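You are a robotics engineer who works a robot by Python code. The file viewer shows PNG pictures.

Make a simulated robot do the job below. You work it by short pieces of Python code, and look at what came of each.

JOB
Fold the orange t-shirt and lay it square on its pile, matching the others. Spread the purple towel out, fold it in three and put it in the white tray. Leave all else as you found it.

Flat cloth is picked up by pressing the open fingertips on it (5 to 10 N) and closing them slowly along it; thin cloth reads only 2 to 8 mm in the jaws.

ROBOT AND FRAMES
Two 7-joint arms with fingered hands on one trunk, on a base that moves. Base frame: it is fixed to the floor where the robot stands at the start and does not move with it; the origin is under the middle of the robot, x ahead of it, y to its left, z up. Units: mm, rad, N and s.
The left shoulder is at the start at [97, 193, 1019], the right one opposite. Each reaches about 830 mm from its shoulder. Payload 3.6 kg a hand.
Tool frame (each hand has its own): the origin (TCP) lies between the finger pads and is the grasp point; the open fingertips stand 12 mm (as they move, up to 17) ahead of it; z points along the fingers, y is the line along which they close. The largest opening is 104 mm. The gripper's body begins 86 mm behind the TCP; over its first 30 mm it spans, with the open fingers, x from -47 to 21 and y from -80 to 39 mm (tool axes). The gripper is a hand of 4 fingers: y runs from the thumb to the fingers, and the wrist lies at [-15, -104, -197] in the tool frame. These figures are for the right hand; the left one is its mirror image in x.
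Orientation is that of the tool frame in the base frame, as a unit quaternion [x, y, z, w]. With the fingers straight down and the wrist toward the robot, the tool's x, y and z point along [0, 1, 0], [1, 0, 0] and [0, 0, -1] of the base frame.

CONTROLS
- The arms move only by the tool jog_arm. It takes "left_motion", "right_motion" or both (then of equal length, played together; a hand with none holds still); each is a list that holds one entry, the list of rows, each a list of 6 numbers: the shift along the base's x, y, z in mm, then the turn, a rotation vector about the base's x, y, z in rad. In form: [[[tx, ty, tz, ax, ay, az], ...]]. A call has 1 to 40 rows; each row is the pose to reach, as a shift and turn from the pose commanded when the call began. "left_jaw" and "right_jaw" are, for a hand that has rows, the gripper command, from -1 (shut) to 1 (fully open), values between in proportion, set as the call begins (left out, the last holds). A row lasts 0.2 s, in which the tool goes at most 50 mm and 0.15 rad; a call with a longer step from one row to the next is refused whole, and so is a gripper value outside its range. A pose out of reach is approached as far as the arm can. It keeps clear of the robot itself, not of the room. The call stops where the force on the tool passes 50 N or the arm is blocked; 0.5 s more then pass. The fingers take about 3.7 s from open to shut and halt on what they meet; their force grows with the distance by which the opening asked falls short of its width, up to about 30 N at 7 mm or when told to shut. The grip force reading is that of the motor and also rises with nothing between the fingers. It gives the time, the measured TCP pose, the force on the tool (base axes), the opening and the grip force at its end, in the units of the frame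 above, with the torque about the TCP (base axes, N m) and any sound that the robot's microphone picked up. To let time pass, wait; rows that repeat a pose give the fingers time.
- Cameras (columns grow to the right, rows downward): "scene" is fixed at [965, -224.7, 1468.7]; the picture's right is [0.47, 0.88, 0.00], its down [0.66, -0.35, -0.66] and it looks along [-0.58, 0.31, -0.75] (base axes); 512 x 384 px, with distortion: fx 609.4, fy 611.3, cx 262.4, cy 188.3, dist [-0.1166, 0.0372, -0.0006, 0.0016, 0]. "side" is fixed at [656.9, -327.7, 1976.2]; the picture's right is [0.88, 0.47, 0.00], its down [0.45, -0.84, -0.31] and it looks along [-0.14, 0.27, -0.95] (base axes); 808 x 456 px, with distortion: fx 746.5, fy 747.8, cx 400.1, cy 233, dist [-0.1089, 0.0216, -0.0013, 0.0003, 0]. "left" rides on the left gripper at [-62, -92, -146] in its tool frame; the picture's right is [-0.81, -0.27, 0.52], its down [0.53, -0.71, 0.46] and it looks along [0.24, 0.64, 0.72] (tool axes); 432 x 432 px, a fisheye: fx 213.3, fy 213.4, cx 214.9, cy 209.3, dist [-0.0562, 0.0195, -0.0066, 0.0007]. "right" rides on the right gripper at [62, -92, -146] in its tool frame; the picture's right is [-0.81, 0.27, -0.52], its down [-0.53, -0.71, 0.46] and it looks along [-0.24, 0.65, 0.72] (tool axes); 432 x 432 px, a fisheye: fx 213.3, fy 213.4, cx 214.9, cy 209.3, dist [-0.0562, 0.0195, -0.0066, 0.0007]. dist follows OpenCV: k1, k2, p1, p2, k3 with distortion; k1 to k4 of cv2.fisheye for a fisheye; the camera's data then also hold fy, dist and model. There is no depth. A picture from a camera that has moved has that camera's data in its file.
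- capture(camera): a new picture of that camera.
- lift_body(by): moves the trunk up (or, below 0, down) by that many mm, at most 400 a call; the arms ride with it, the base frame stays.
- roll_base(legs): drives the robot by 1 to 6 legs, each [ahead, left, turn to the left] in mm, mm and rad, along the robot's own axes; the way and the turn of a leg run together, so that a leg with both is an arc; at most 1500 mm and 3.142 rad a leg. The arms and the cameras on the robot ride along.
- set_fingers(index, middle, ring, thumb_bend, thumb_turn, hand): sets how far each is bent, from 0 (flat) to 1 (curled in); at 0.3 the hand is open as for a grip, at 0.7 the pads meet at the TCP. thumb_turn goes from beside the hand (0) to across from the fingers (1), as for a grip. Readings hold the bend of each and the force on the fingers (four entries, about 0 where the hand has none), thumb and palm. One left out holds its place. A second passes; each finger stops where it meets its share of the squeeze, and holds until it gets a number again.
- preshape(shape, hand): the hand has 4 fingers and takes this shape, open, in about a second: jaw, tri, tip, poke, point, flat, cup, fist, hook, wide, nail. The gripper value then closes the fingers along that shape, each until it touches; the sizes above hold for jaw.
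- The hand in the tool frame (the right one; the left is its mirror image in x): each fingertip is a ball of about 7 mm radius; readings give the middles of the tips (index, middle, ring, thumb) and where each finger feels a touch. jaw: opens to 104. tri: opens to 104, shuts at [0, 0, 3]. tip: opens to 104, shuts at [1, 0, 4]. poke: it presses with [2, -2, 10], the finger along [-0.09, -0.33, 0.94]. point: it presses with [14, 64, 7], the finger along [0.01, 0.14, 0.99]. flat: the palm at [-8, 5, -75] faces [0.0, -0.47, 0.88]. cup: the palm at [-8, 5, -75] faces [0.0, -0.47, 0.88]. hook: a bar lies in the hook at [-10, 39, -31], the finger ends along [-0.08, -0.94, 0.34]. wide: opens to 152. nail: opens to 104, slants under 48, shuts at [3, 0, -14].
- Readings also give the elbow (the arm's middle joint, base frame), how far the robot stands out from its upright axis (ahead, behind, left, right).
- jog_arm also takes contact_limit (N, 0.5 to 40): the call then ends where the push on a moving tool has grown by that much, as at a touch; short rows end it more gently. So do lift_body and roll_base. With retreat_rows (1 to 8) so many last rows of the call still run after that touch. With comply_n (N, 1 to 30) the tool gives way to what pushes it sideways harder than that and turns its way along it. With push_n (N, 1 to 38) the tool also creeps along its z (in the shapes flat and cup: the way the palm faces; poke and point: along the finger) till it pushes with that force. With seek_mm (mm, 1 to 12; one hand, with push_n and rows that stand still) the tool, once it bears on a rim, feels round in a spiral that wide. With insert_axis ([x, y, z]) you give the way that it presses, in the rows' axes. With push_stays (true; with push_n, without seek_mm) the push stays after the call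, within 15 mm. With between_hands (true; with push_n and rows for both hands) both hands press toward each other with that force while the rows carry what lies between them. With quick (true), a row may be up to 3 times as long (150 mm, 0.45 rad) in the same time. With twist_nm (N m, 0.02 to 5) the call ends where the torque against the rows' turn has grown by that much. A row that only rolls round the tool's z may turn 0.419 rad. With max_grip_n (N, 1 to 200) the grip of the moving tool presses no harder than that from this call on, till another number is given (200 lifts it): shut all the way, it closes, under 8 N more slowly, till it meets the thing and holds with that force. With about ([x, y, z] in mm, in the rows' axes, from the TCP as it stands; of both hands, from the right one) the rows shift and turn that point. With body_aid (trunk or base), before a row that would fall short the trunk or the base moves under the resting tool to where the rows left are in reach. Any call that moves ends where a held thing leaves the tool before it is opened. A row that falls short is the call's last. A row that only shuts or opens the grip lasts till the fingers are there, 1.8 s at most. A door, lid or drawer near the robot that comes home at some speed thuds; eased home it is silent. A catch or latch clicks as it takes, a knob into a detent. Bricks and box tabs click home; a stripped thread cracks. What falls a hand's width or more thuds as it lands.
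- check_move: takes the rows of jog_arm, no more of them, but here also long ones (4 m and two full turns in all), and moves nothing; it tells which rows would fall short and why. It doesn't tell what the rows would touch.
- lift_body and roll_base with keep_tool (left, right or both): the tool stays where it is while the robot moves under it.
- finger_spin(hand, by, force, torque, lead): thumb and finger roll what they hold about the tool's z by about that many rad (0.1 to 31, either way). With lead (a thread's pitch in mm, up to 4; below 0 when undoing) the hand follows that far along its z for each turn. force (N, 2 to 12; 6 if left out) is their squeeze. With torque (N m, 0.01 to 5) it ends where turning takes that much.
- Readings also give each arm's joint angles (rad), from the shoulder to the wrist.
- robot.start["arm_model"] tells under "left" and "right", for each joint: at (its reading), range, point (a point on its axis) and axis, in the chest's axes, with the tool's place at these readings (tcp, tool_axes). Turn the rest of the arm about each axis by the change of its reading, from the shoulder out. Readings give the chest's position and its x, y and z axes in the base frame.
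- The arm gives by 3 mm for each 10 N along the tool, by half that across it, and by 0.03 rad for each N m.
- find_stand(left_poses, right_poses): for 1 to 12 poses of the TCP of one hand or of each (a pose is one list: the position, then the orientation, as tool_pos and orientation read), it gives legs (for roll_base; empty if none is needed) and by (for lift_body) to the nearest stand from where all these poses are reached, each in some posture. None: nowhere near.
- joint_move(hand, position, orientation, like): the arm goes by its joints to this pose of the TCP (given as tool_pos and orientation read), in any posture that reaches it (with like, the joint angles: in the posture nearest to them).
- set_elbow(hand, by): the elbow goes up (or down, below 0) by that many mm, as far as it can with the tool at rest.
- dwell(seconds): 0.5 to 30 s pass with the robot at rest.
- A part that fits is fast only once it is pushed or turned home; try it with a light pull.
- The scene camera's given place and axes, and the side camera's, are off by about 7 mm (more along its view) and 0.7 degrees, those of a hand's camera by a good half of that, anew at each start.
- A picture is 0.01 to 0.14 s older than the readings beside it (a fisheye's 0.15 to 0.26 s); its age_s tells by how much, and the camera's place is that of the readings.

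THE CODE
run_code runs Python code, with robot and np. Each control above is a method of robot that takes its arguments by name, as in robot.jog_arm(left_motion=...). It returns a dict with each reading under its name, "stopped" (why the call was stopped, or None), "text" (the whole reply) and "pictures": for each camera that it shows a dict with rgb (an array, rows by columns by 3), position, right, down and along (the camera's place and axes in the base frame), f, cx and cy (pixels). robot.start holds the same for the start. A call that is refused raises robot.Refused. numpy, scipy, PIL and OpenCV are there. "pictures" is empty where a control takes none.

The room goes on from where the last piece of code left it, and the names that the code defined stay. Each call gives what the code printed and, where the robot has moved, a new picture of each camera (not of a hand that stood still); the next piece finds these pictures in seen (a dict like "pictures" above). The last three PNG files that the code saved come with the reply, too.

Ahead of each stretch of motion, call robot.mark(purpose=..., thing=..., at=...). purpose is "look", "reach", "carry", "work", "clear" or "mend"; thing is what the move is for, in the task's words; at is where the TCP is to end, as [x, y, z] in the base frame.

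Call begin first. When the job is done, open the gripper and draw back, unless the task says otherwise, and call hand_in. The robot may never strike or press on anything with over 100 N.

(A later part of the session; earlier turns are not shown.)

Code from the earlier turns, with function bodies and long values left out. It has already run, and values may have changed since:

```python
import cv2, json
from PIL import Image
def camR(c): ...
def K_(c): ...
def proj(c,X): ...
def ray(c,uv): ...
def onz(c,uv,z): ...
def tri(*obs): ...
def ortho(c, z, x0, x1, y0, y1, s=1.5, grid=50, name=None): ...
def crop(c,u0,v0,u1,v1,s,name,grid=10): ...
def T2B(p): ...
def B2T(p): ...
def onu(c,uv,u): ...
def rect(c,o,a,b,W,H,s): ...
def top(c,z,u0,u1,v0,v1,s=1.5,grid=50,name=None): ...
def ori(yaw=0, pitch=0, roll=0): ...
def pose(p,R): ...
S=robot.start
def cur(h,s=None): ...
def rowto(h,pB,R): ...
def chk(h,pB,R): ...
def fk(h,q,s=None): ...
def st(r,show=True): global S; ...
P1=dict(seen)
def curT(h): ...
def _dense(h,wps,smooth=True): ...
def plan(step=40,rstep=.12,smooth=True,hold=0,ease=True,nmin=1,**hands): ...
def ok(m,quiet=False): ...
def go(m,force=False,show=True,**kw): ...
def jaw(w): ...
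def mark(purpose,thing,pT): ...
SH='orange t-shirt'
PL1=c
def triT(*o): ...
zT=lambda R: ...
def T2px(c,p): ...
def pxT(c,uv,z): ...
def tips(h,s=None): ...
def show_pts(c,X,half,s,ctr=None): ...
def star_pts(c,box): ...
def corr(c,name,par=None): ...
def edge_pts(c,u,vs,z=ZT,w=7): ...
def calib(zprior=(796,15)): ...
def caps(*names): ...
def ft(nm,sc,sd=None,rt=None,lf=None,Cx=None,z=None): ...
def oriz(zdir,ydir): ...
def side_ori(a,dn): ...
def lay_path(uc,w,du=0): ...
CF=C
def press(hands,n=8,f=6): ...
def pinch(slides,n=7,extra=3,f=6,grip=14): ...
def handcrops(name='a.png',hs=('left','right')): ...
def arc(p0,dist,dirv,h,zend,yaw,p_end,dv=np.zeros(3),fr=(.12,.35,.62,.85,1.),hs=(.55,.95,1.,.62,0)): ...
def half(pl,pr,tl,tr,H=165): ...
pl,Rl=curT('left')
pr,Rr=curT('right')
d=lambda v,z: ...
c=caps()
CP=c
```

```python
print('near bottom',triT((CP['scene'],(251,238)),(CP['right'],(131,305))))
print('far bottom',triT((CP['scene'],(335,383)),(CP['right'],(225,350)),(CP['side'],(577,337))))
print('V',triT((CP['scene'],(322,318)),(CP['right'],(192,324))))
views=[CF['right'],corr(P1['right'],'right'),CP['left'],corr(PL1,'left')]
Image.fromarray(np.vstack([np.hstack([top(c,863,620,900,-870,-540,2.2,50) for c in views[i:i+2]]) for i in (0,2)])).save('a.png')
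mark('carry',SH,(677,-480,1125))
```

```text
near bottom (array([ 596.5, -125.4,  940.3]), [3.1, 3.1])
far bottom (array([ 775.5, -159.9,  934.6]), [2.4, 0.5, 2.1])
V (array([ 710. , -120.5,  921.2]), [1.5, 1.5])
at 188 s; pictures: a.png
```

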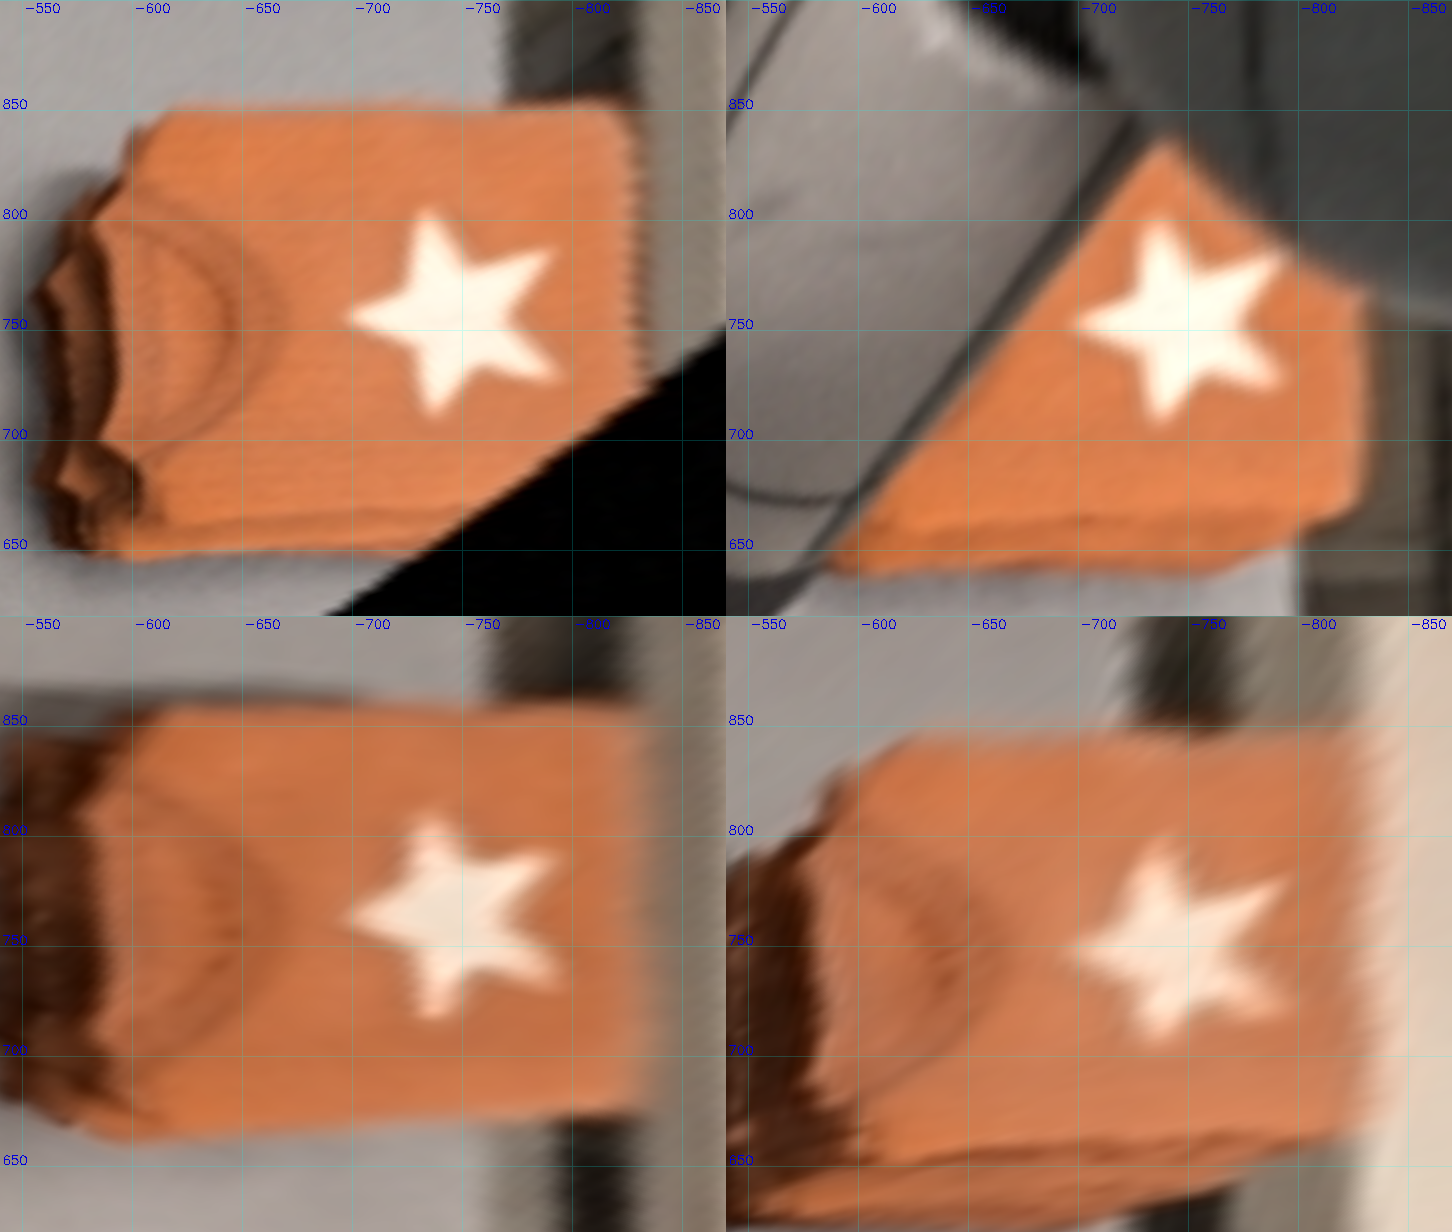

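```python
st(robot.roll_base(legs=[[55,-400,0]]))
robot.dwell(seconds=.5)
CQ=caps('left','right')
Image.fromarray(np.hstack([top(CQ['left'],860,620,900,-870,-540,2.4,50),top(CQ['right'],860,620,900,-870,-540,2.4,50)])).save('a.png')
crop(CQ['left'],190,140,340,270,7,'b.png')
```

```text
left T [ 828.3 -495.7 1124.9] F [-0.6  0.2 -0.5] w 0.8 g 16.0 ff [0.1, 0.0, 0.0, 0.0, 0.1, 0.0]
right T [ 678.  -496.7 1125.2] F [ 0.4 -0.3 -0.6] w 0.0 g 15.5 ff [0.0, 0.0, 0.0, 0.1, 0.1, 0.0]
t 192.1 base [265.3, -377.4, 0.152] chest [321.4, -369.2, 1145.7] [-369.0, 167.0]
at 193 s; pictures: scene, right, left, side, a.png, b.png
```

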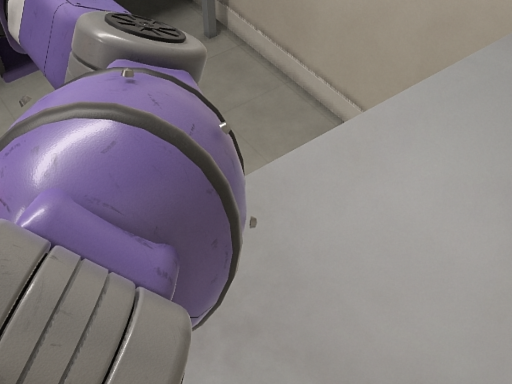

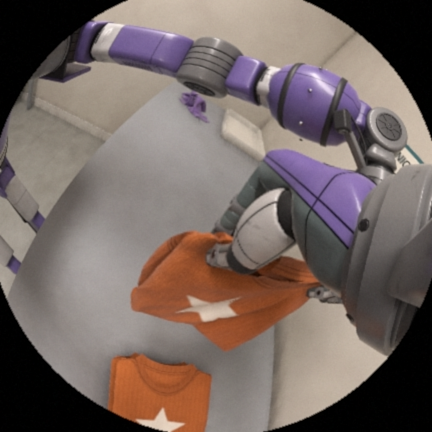

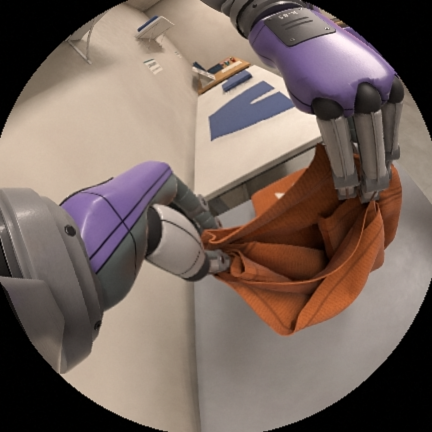

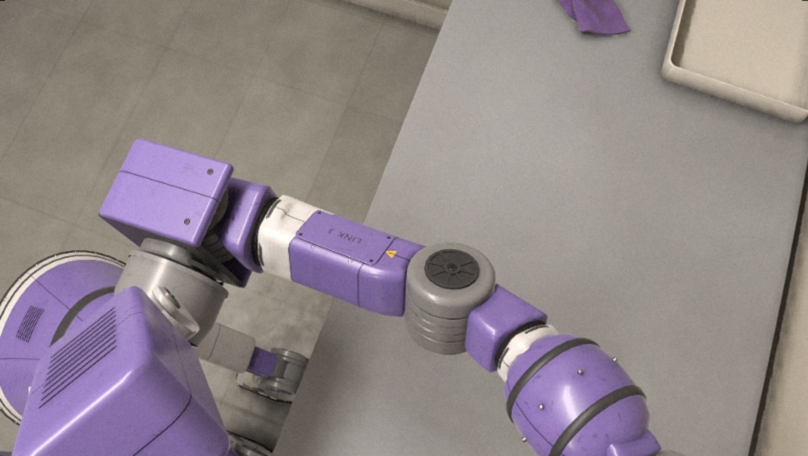

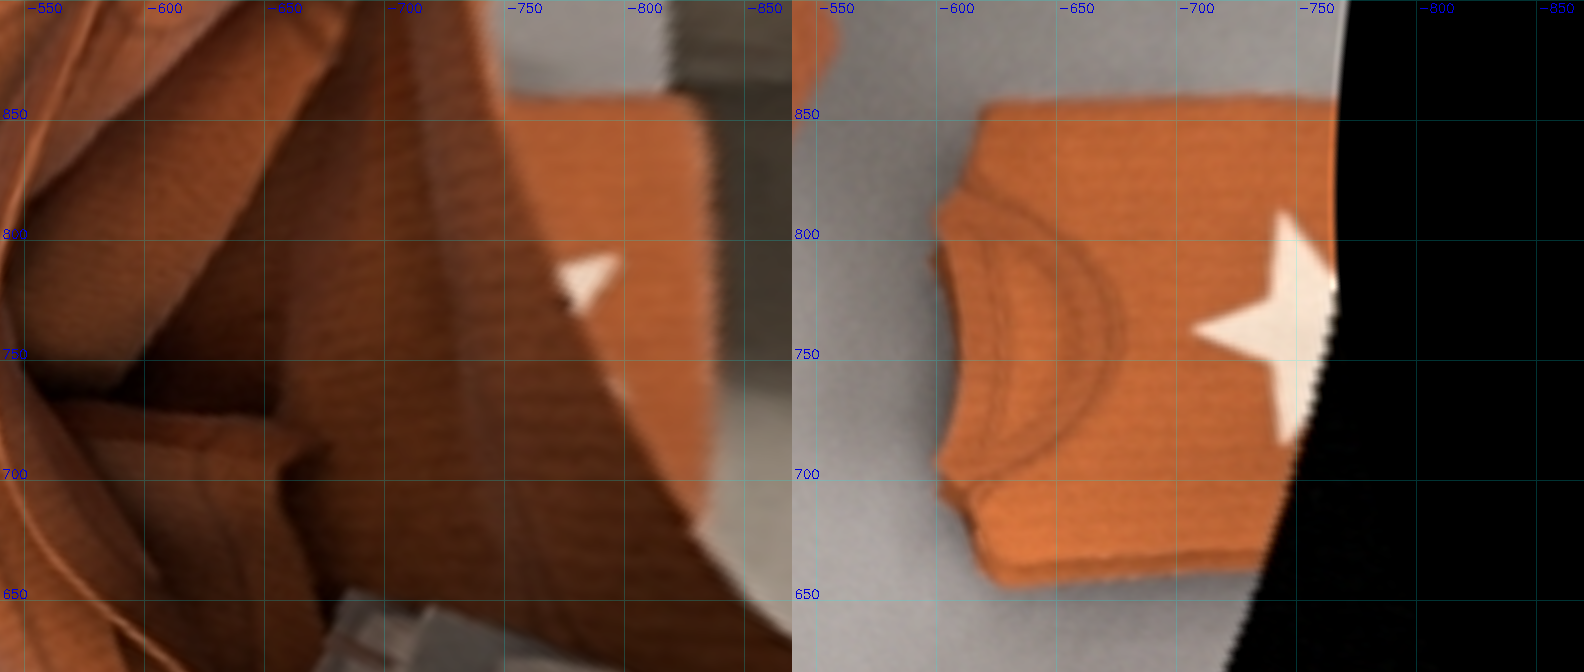

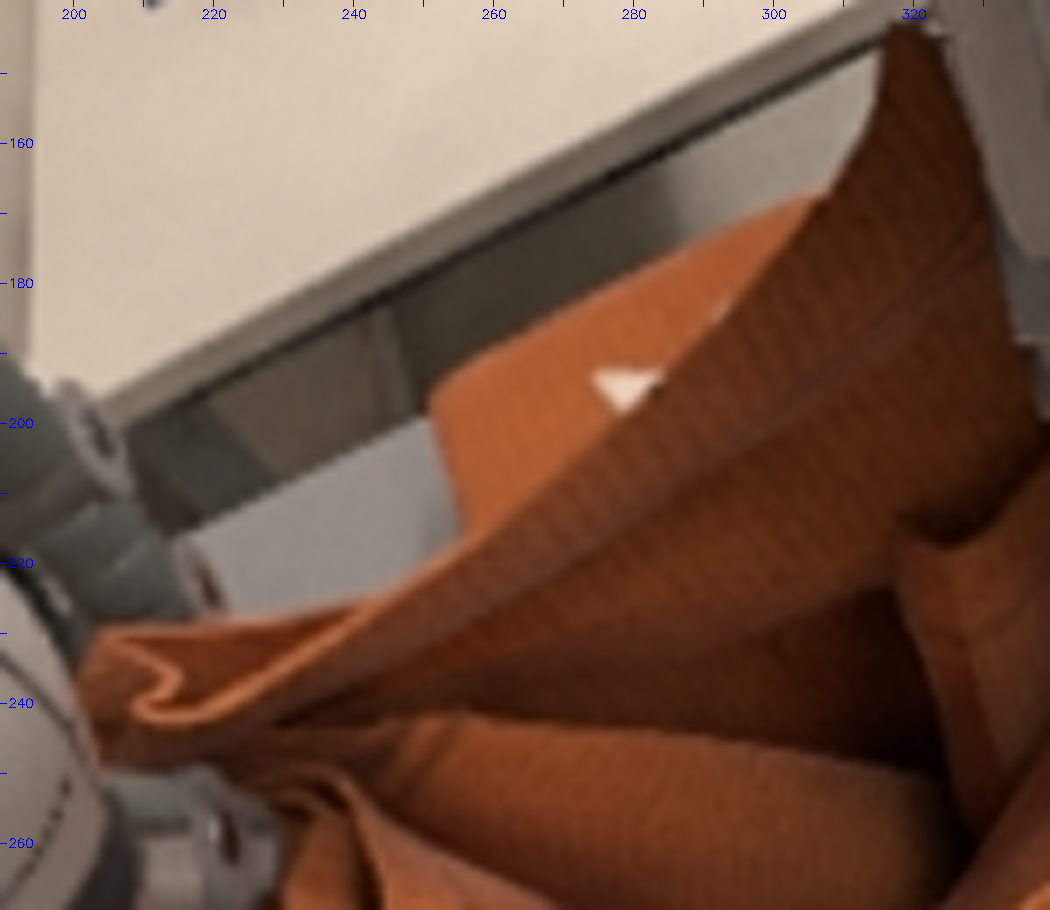

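```python
mark('carry',SH,(696,-800,1125))
st(robot.roll_base(legs=[[4,-300,-.012]]))
def place_path(pts,uc=768,w=150):
    Lw=[];Rw=[]
    for v,z,f in pts:
        u=uc-.028*(v+647)
        Lw.append(((u+w/2,v+2,z),ori(-1.42+.03,.15+.3*f))); Rw.append(((u-w/2,v-2,z),ori(1.42+.03,.12-.42*f)))
    return Lw,Rw
Lw,Rw=place_path([(-802,1072,0),(-740,1043,.25),(-690,998,.5),(-660,940,.8),(-652,902,1.)])
m=plan(step=16,rstep=.06,left=Lw,right=Rw); ok(m)
robot.dwell(seconds=1)
CQ2=caps('left','right')
Image.fromarray(np.hstack([top(CQ2['left'],860,620,900,-870,-540,2.4,50),top(CQ2['right'],860,620,900,-870,-540,2.4,50)])).save('a.png')
```

```text
STOPPED: stopped in leg 1: the robot was blocked (the scanner: something stands in the base's way); the commanded pose is now the measured one
left T [ 830.5 -778.2 1124.9] F [-0.2  0.4 -0.8] w 0.8 g 15.7 ff [0.0, 0.1, 0.1, 0.1, 0.1, 0.0]
right T [ 680.4 -776.7 1125.3] F [ 0.3 -0.  -0.4] w 0.0 g 16.1 ff [0.0, 0.0, 0.0, 0.0, 0.0, 0.0]
t 200.0 base [305.0, -647.2, 0.132] chest [363.2, -639.8, 1145.6] [-369.0, 167.0]
CHECK: 21 rows ['every row is in reach']
at 201 s; pictures: scene, right, left, side, a.png
```

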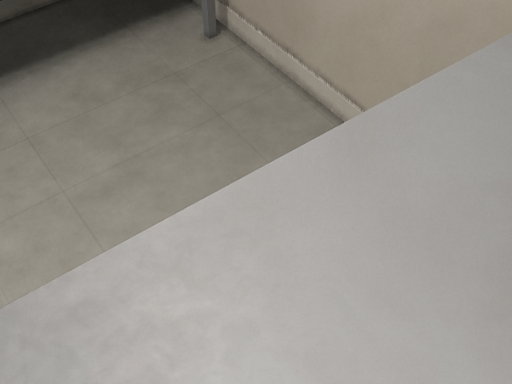

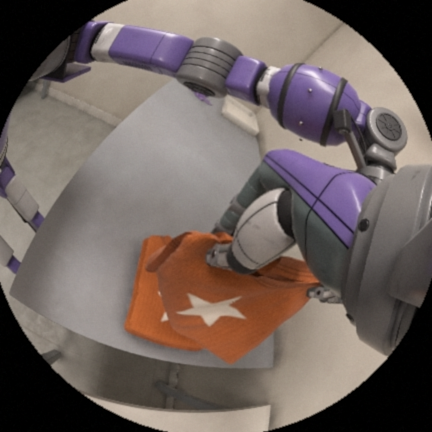

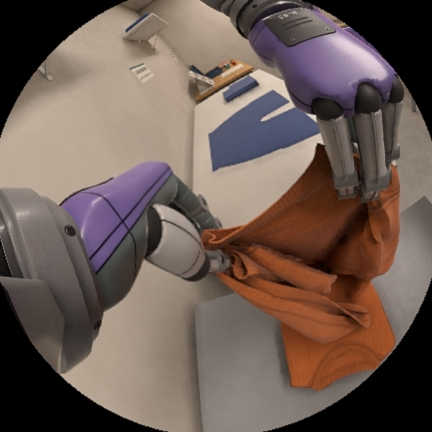

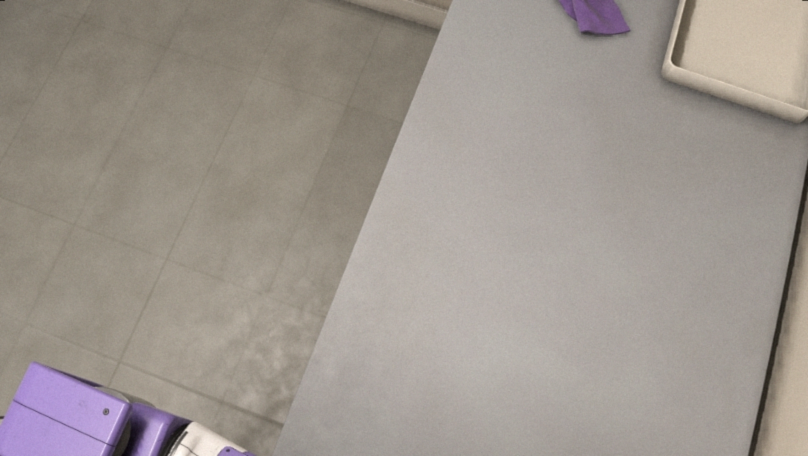

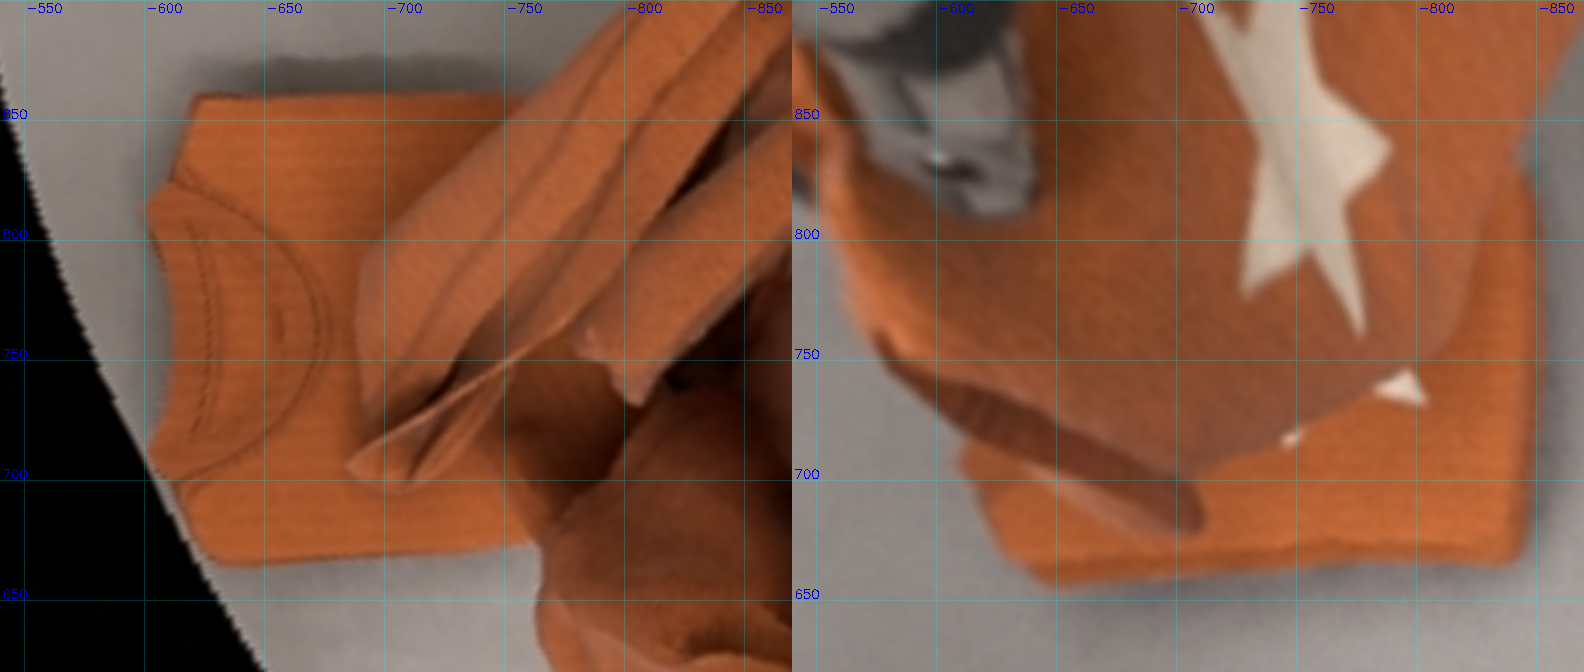

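```python
print(S['left_fingertips'],S['right_fingertips'])
c=caps('left','right')
crop(c['left'],190,130,420,400,5,'a.png')
crop(c['right'],100,200,340,400,5,'b.png')
```

```text
[[-5.7, 9.1, 3.2], [10.0, 6.9, 4.6], [28.0, 3.2, 0.0], [-0.7, -8.0, 2.3]] [[1.2, 4.3, 4.3], [-11.4, 4.2, 5.7], [-27.8, -0.8, 1.2], [-3.6, -10.8, 3.2]]
at 201 s; pictures: a.png, b.png
```

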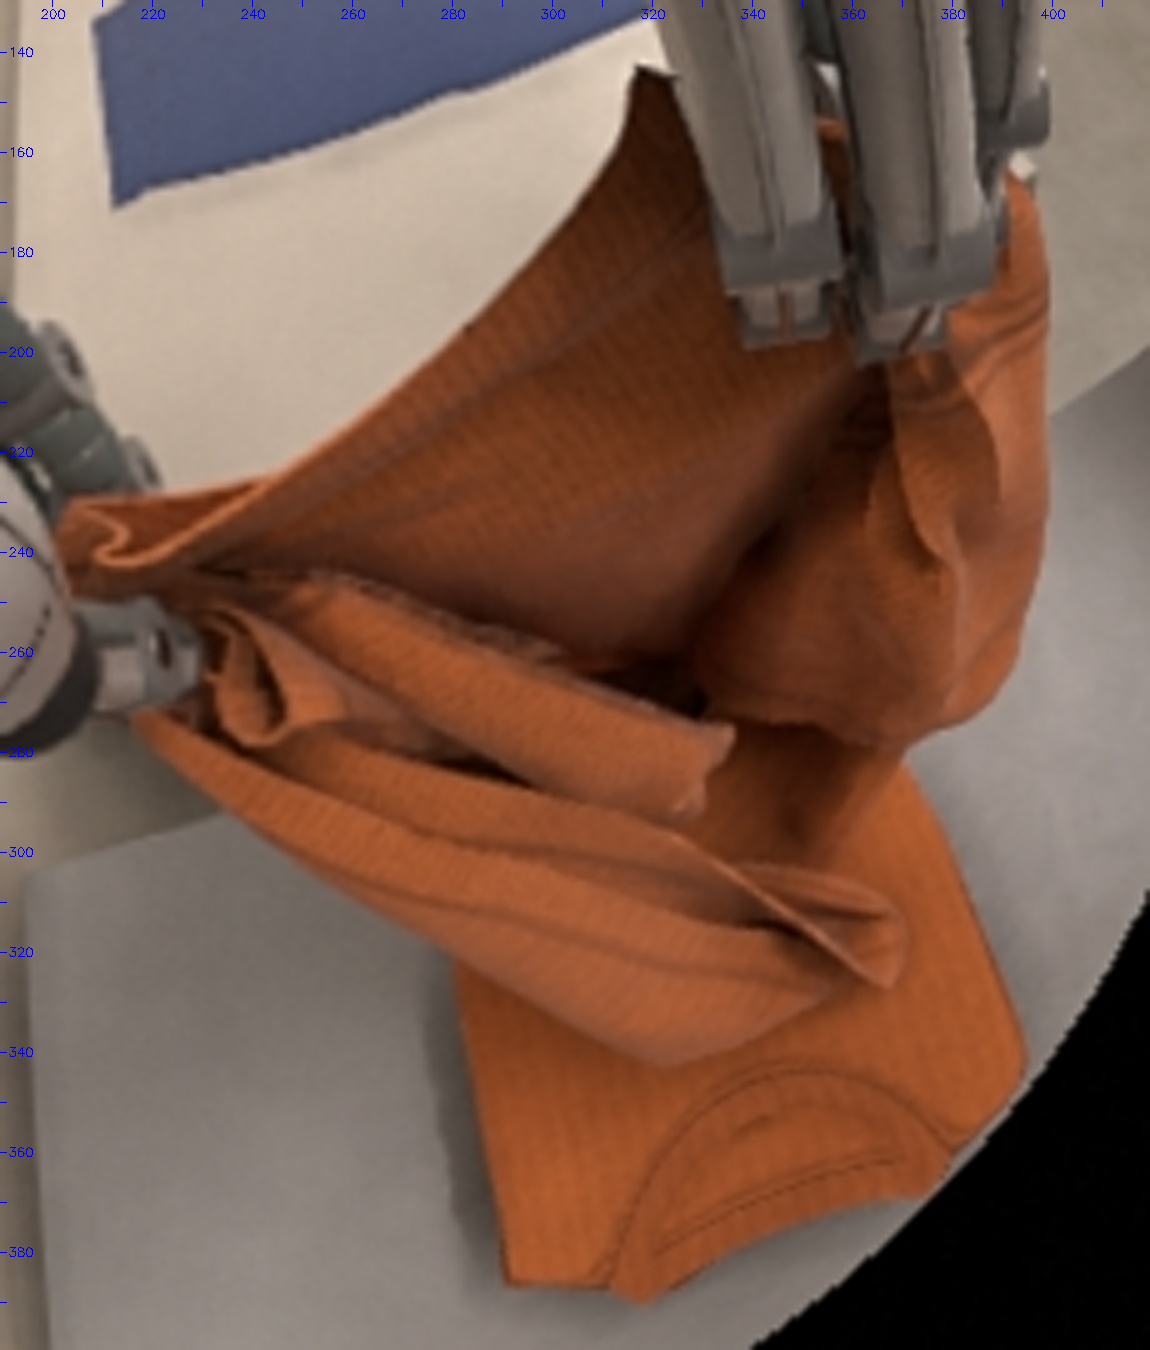

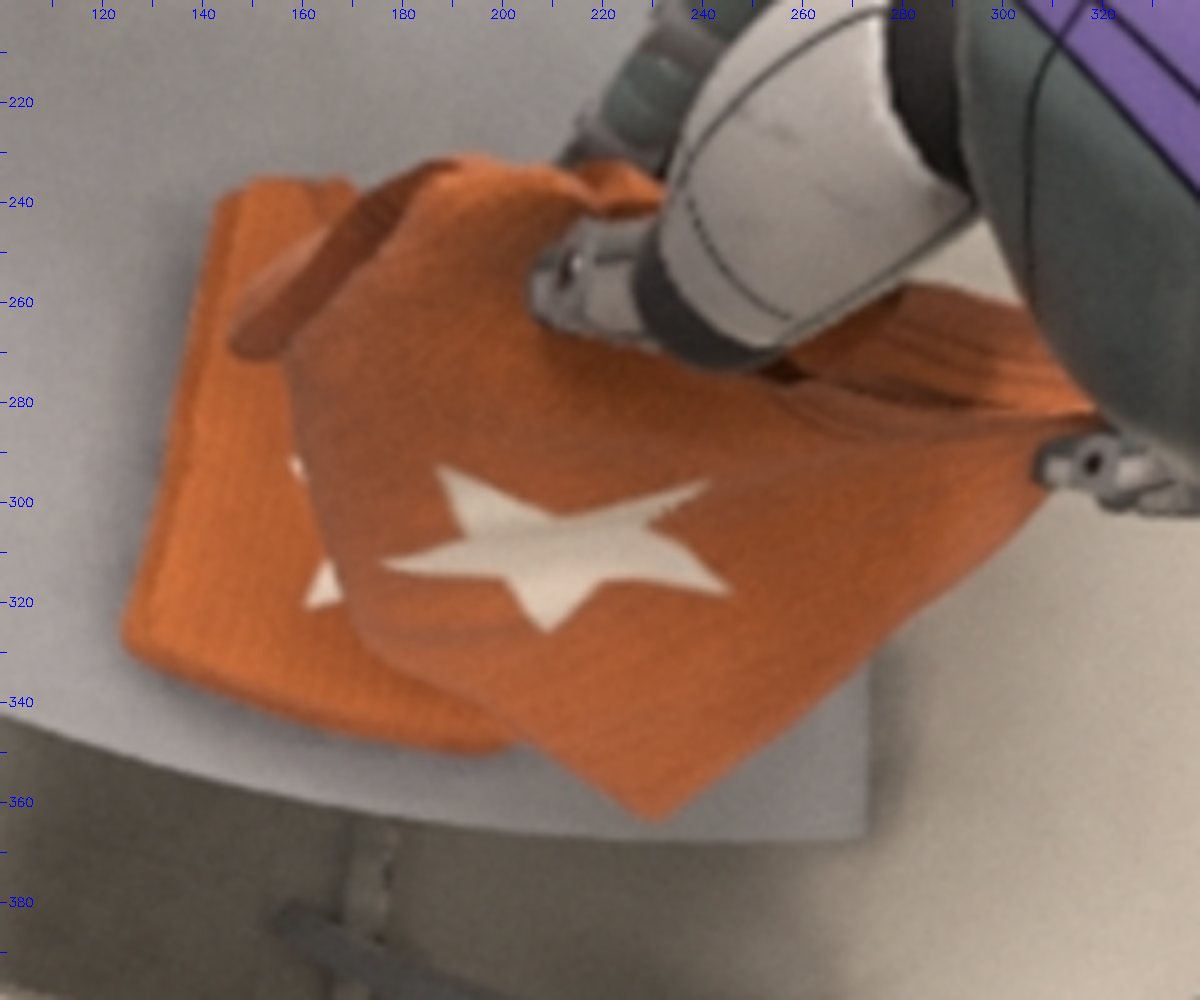

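```python
c=caps()
Image.fromarray(cv2.resize(c['side']['rgb'],None,fx=1.8,fy=1.8,interpolation=cv2.INTER_CUBIC)).save('a.png')
Image.fromarray(cv2.resize(c['scene']['rgb'],None,fx=2,fy=2,interpolation=cv2.INTER_CUBIC)).save('b.png')
Image.fromarray(np.hstack([cv2.resize(c[h]['rgb'],None,fx=1.8,fy=1.8,interpolation=cv2.INTER_CUBIC) for h in ('left','right')])).save('c.png')
st(S); print(S['left_fingertips'],S['right_fingertips'])
```

```text
STOPPED: stopped in leg 1: the robot was blocked (the scanner: something stands in the base's way); the commanded pose is now the measured one
left T [ 830.5 -778.2 1124.9] F [-0.2  0.4 -0.8] w 0.8 g 15.7 ff [0.0, 0.1, 0.1, 0.1, 0.1, 0.0]
right T [ 680.4 -776.7 1125.3] F [ 0.3 -0.  -0.4] w 0.0 g 16.1 ff [0.0, 0.0, 0.0, 0.0, 0.0, 0.0]
t 200.0 base [305.0, -647.2, 0.132] chest [363.2, -639.8, 1145.6] [-369.0, 167.0]
[[-5.7, 9.1, 3.2], [10.0, 6.9, 4.6], [28.0, 3.2, 0.0], [-0.7, -8.0, 2.3]] [[1.2, 4.3, 4.3], [-11.4, 4.2, 5.7], [-27.8, -0.8, 1.2], [-3.6, -10.8, 3.2]]
at 201 s; pictures: a.png, b.png, c.png
```

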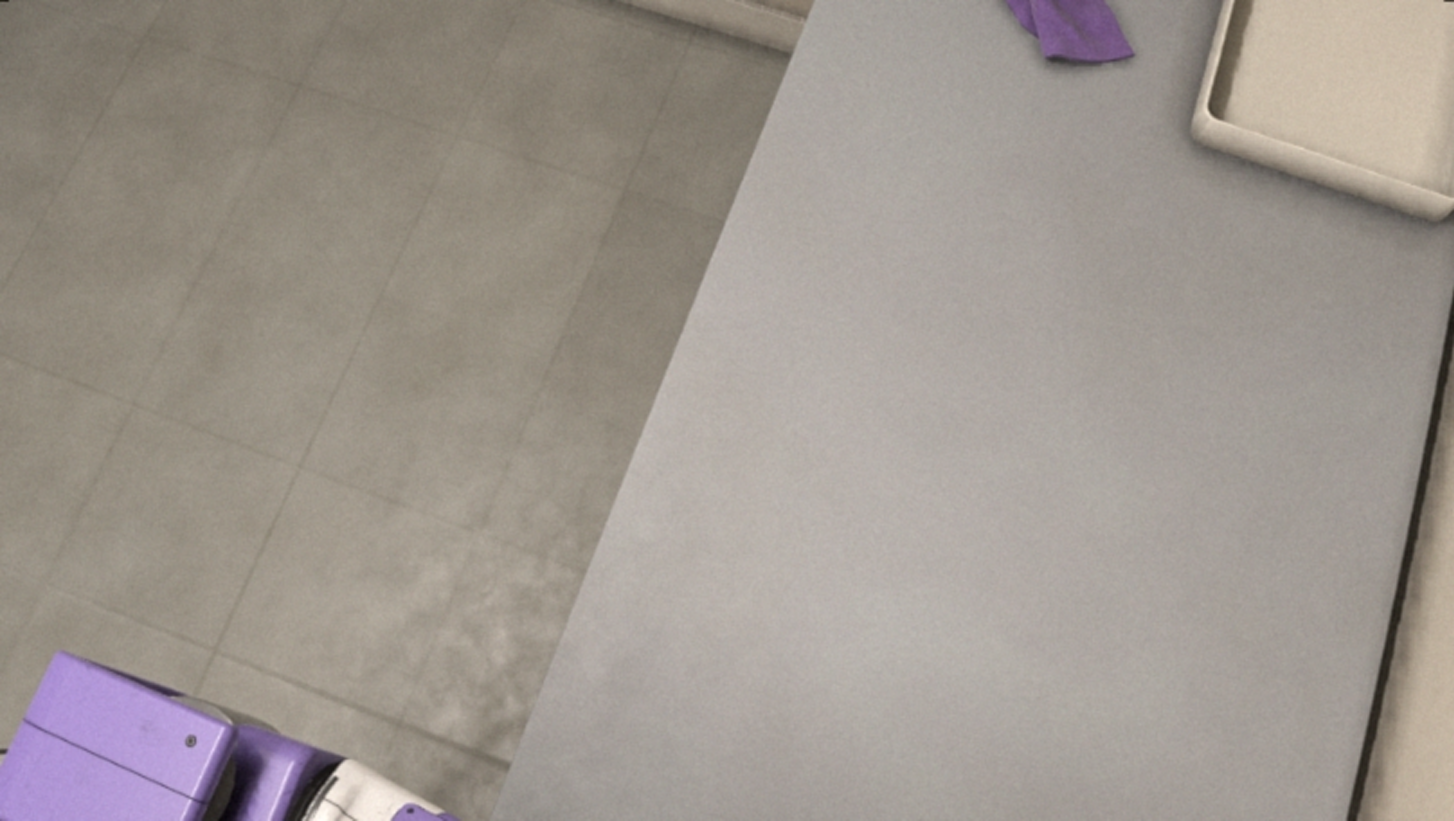

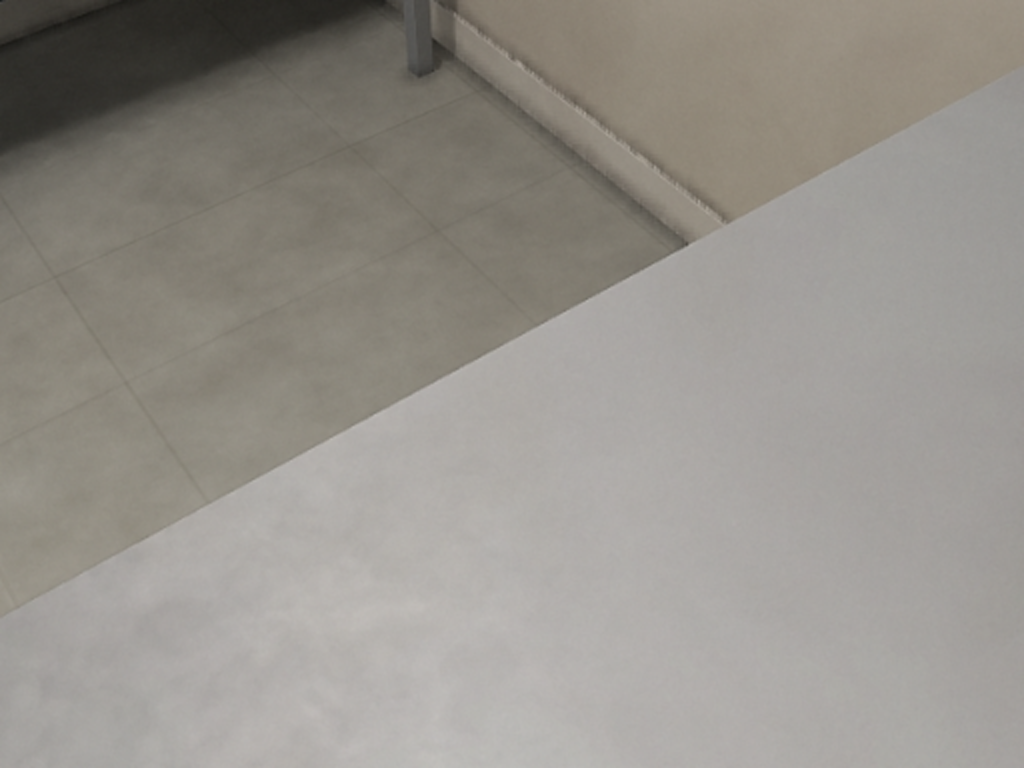

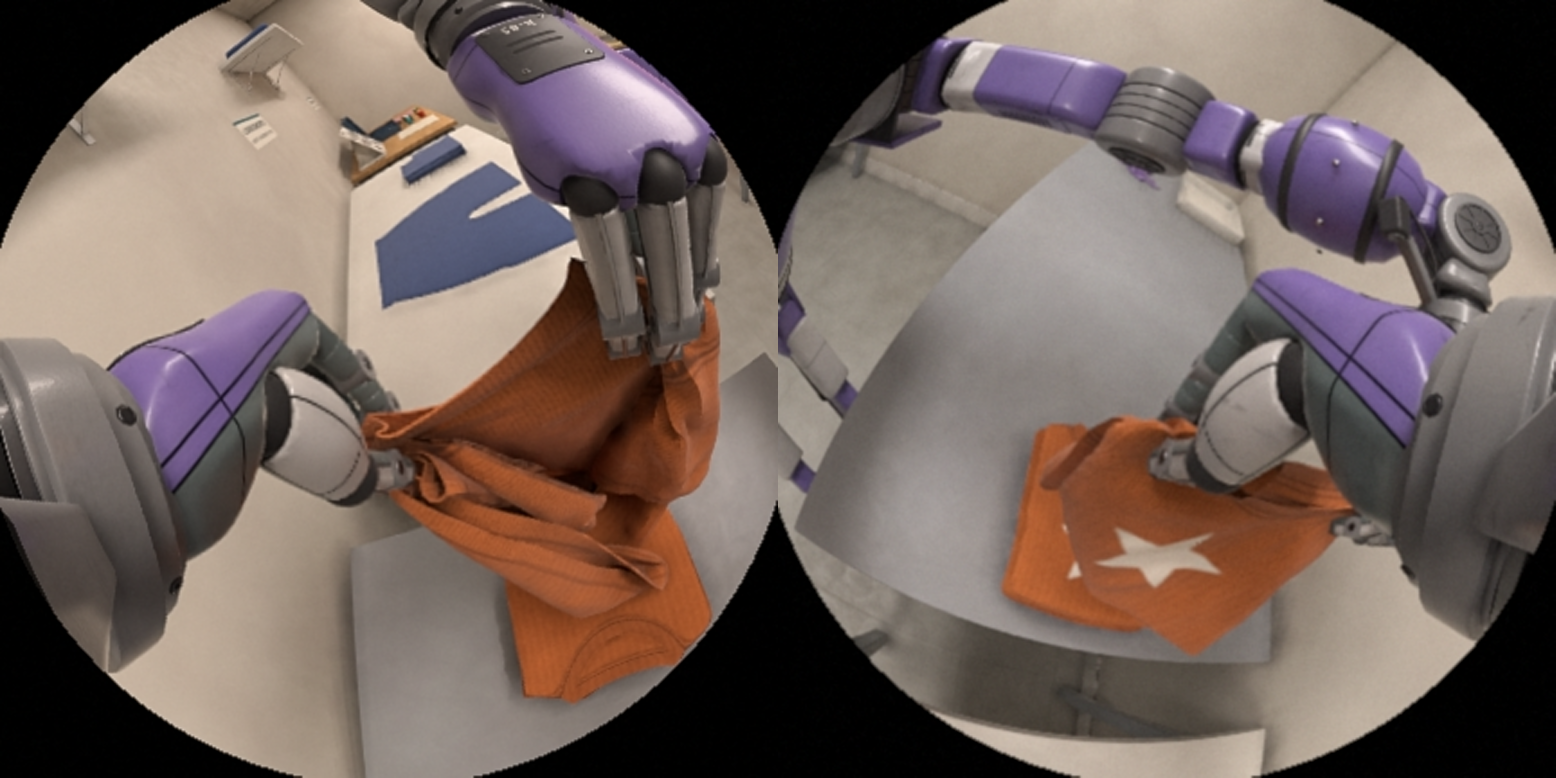

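```python
mark('mend','orange t-shirt',(740,-150,1125))
r=st(robot.roll_base(legs=[[-20,625,0.006]]))
print(B2T([r['robot x, y, heading'][0],r['robot x, y, heading'][1],0]))
c=caps()
Image.fromarray(cv2.resize(c['side']['rgb'],None,fx=1.8,fy=1.8,interpolation=cv2.INTER_CUBIC)).save('a.png')
Image.fromarray(cv2.resize(c['scene']['rgb'],None,fx=2,fy=2,interpolation=cv2.INTER_CUBIC)).save('b.png')
```

```text
left T [ 812.9 -127.6 1124.9] F [-0.4  0.5 -0.7] w 0.8 g 15.9 ff [0.0, 0.1, 0.0, 0.0, 0.0, 0.0]
right T [ 662.6 -128.1 1125.3] F [ 0.   0.1 -0.3] w 0.0 g 15.3 ff [0.0, 0.0, 0.0, 0.0, 0.0, 0.0]
t 206.9 base [197.0, -15.2, 0.143] chest [254.8, -5.7, 1145.7] [-369.0, 167.0]
[192.95149591 -42.54127673   0.        ]
at 207 s; pictures: scene, right, left, side, a.png, b.png
```

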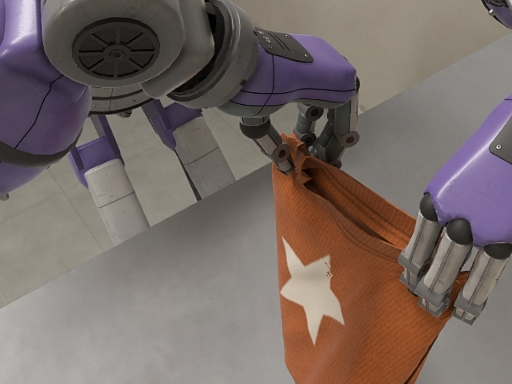

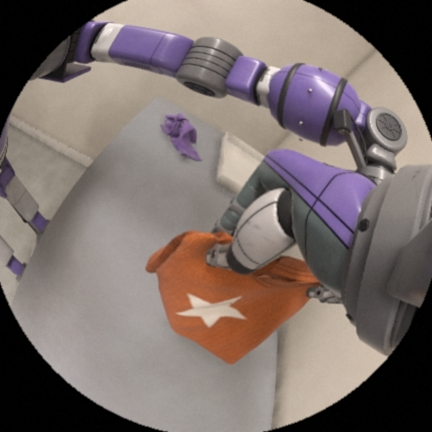

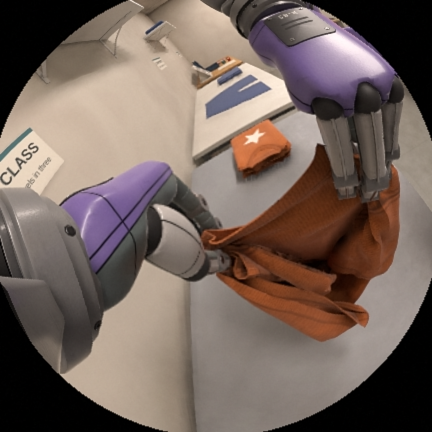

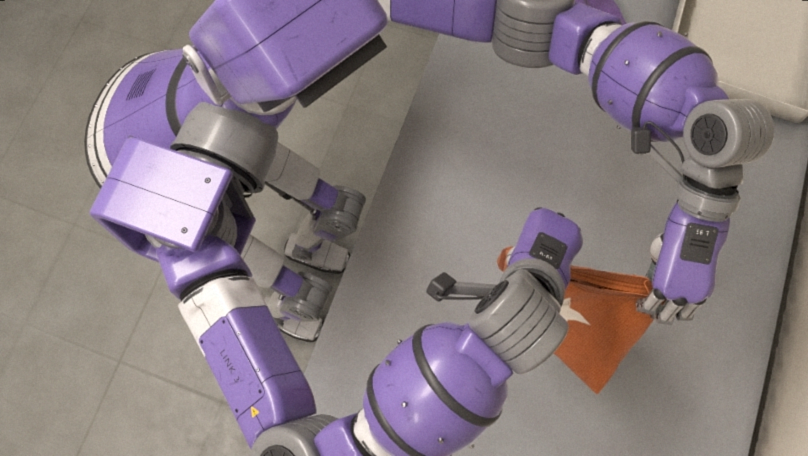

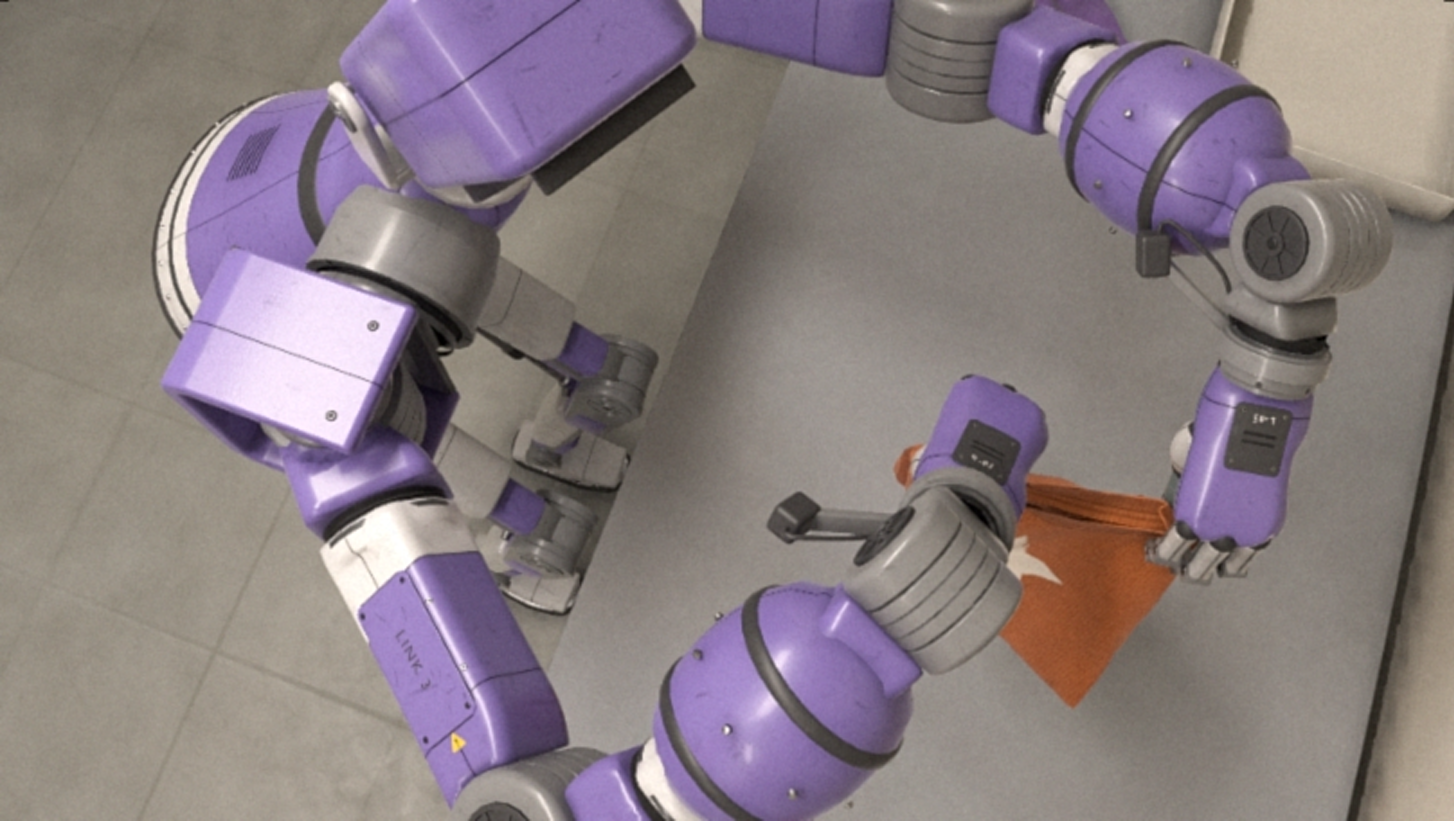

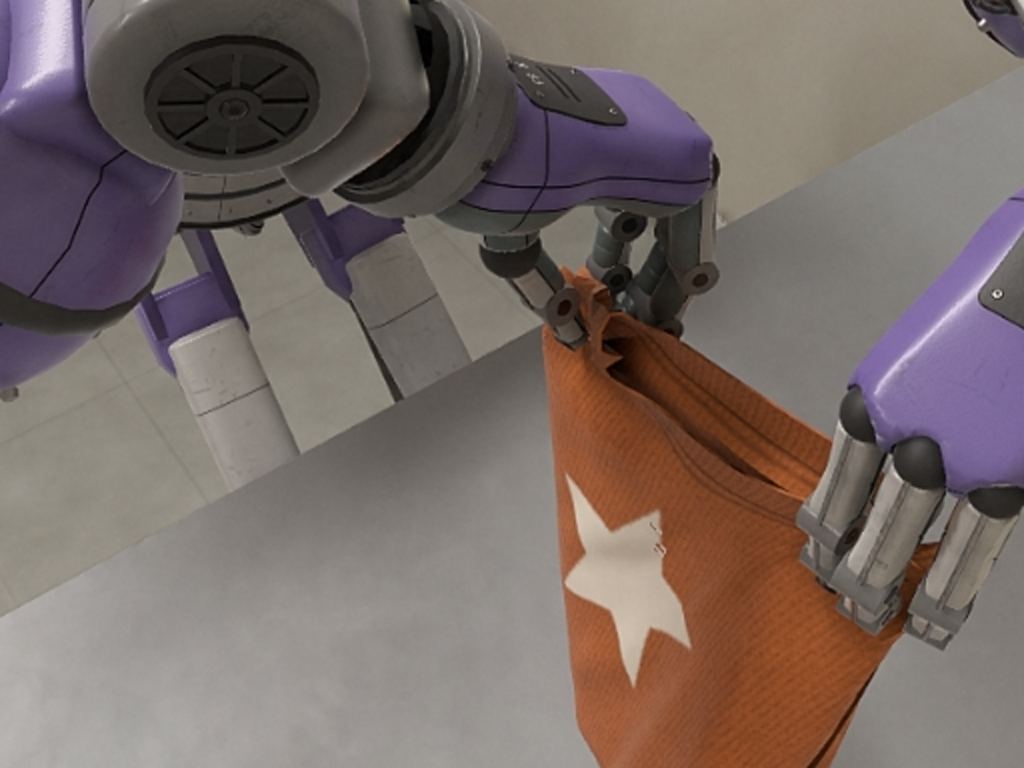

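```python
print(triT((c['side'],(597,392)),(c['right'],(232,363))))
print(triT((c['side'],(499,258)),(c['right'],(148,265))))
def pair(pts,uc,w,yl=-1.42,yr=1.42):
    Lw=[];Rw=[]
    for v,z,pl,pr in pts:
        Lw.append(((uc+w/2,v,z),ori(yl,pl))); Rw.append(((uc-w/2,v,z),ori(yr,pr)))
    return Lw,Rw
Lw,Rw=pair([(-95,1060,.15,.12),(-125,1000,.1,.15),(-190,940,0,.25),(-255,880,-.15,.35),(-300,832,-.25,.4)],722,155)
m=plan(step=28,left=Lw,right=Rw); print(len(m['left_motion'][0]),ok(m,True))
```

```text
(array([ 822.1, -224.4,  950.2]), [1.6, 1.6])
(array([ 637.3, -103. ,  983.3]), [3.5, 3.5])
CHECK: 15 rows ['left hand would fall short: row 11, 12, 13, 14, 15 (row 11: joint 2 at its end (1 is at the shoulder); short by 13.0 mm and 0.017 rad; no clear posture reaches the last pose from here; it does with the base 200.0 mm ahead and 0.0 to the left; with body_aid the robot looks for a place from which the rows are in reach)']
15 False
at 208 s; pictures: scene, side
```

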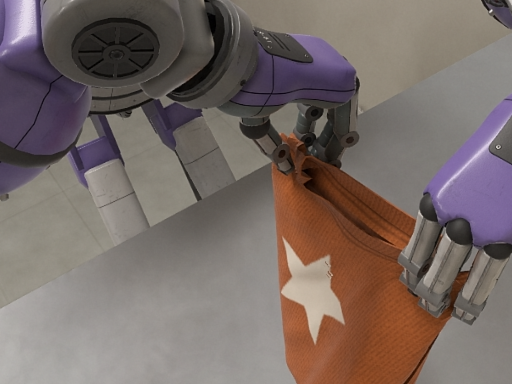

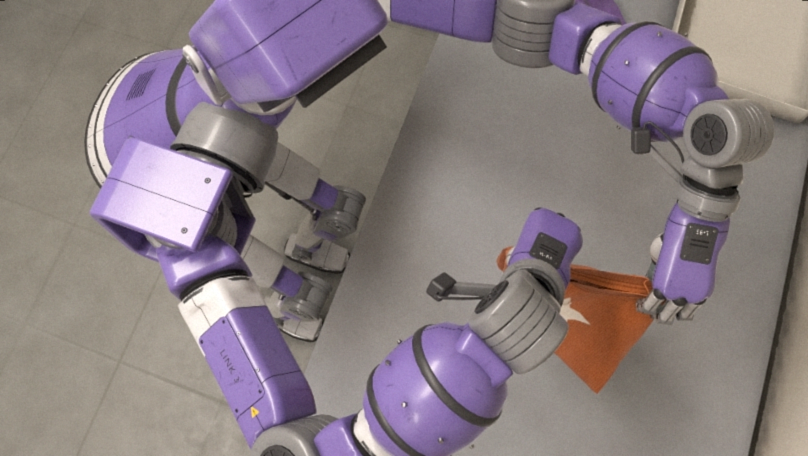

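```python
for uc,ve,pe in [(712,-240,-.15),(705,-230,-.1),(700,-220,0)]:
    Lw,Rw=pair([(-30,1075,0,.25),(20,1010,-.15,.35),(-20,965,-.2,.4),(-110,915,-.2,.42),(ve+50,868,pe,.42),(ve,830,pe,.4)],uc,155)
    m=plan(step=28,left=Lw,right=Rw); o=ok(m,True); print(uc,ve,len(m['left_motion'][0]),o)
    if o: break
```

```text
CHECK: 20 rows ['left hand would fall short: row 19, 20 (row 19: joint 2 at its end (1 is at the shoulder); short by 19.0 mm and 0.0 rad; the last pose is in reach with the trunk moved by -200.0 mm; with body_aid the robot looks for a place from which the rows are in reach)']
712 -240 20 False
705 -230 20 True
at 208 s; pictures: scene, side
```

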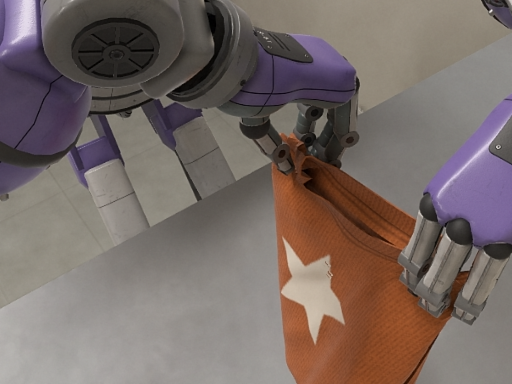

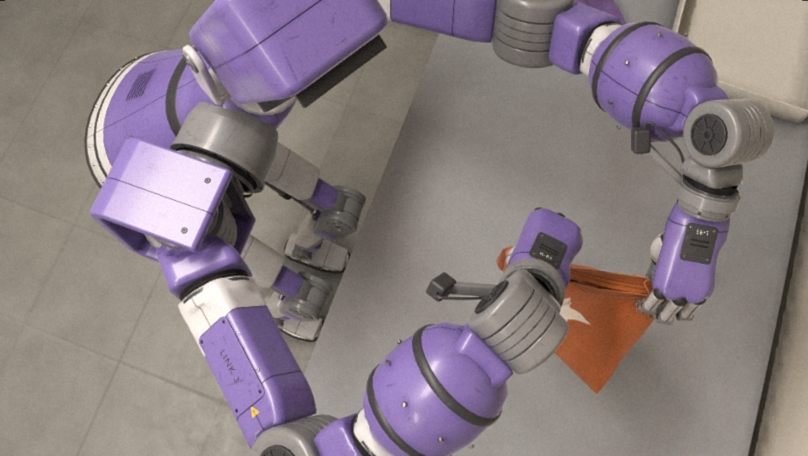

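```python
mark('mend','orange t-shirt',(705,-230,830))
r=go(m)
c=caps()
top(c['side'],805,520,900,-330,250,2,50,'a.png')
Image.fromarray(cv2.resize(c['scene']['rgb'],None,fx=2,fy=2,interpolation=cv2.INTER_CUBIC)).save('b.png')
Image.fromarray(np.hstack([cv2.resize(c[h]['rgb'],None,fx=1.8,fy=1.8,interpolation=cv2.INTER_CUBIC) for h in ('left','right')])).save('c.png')
```

```text
left T [ 781.8 -230.8  830.5] F [-0.7  0.4 -0.2] w 0.8 g 16.3 ff [0.1, 0.0, 0.0, 0.0, 0.1, 0.0]
right T [ 627.8 -231.4  830.1] F [ 0.4 -0.1  0.1] w 0.0 g 16.1 ff [0.0, 0.0, 0.0, 0.0, 0.0, 0.0]
t 212.8 base [197.0, -15.4, 0.143] chest [254.8, -6.6, 1146.1] [-369.0, 167.0]
at 213 s; pictures: scene, right, left, side, a.png, b.png, c.png
```

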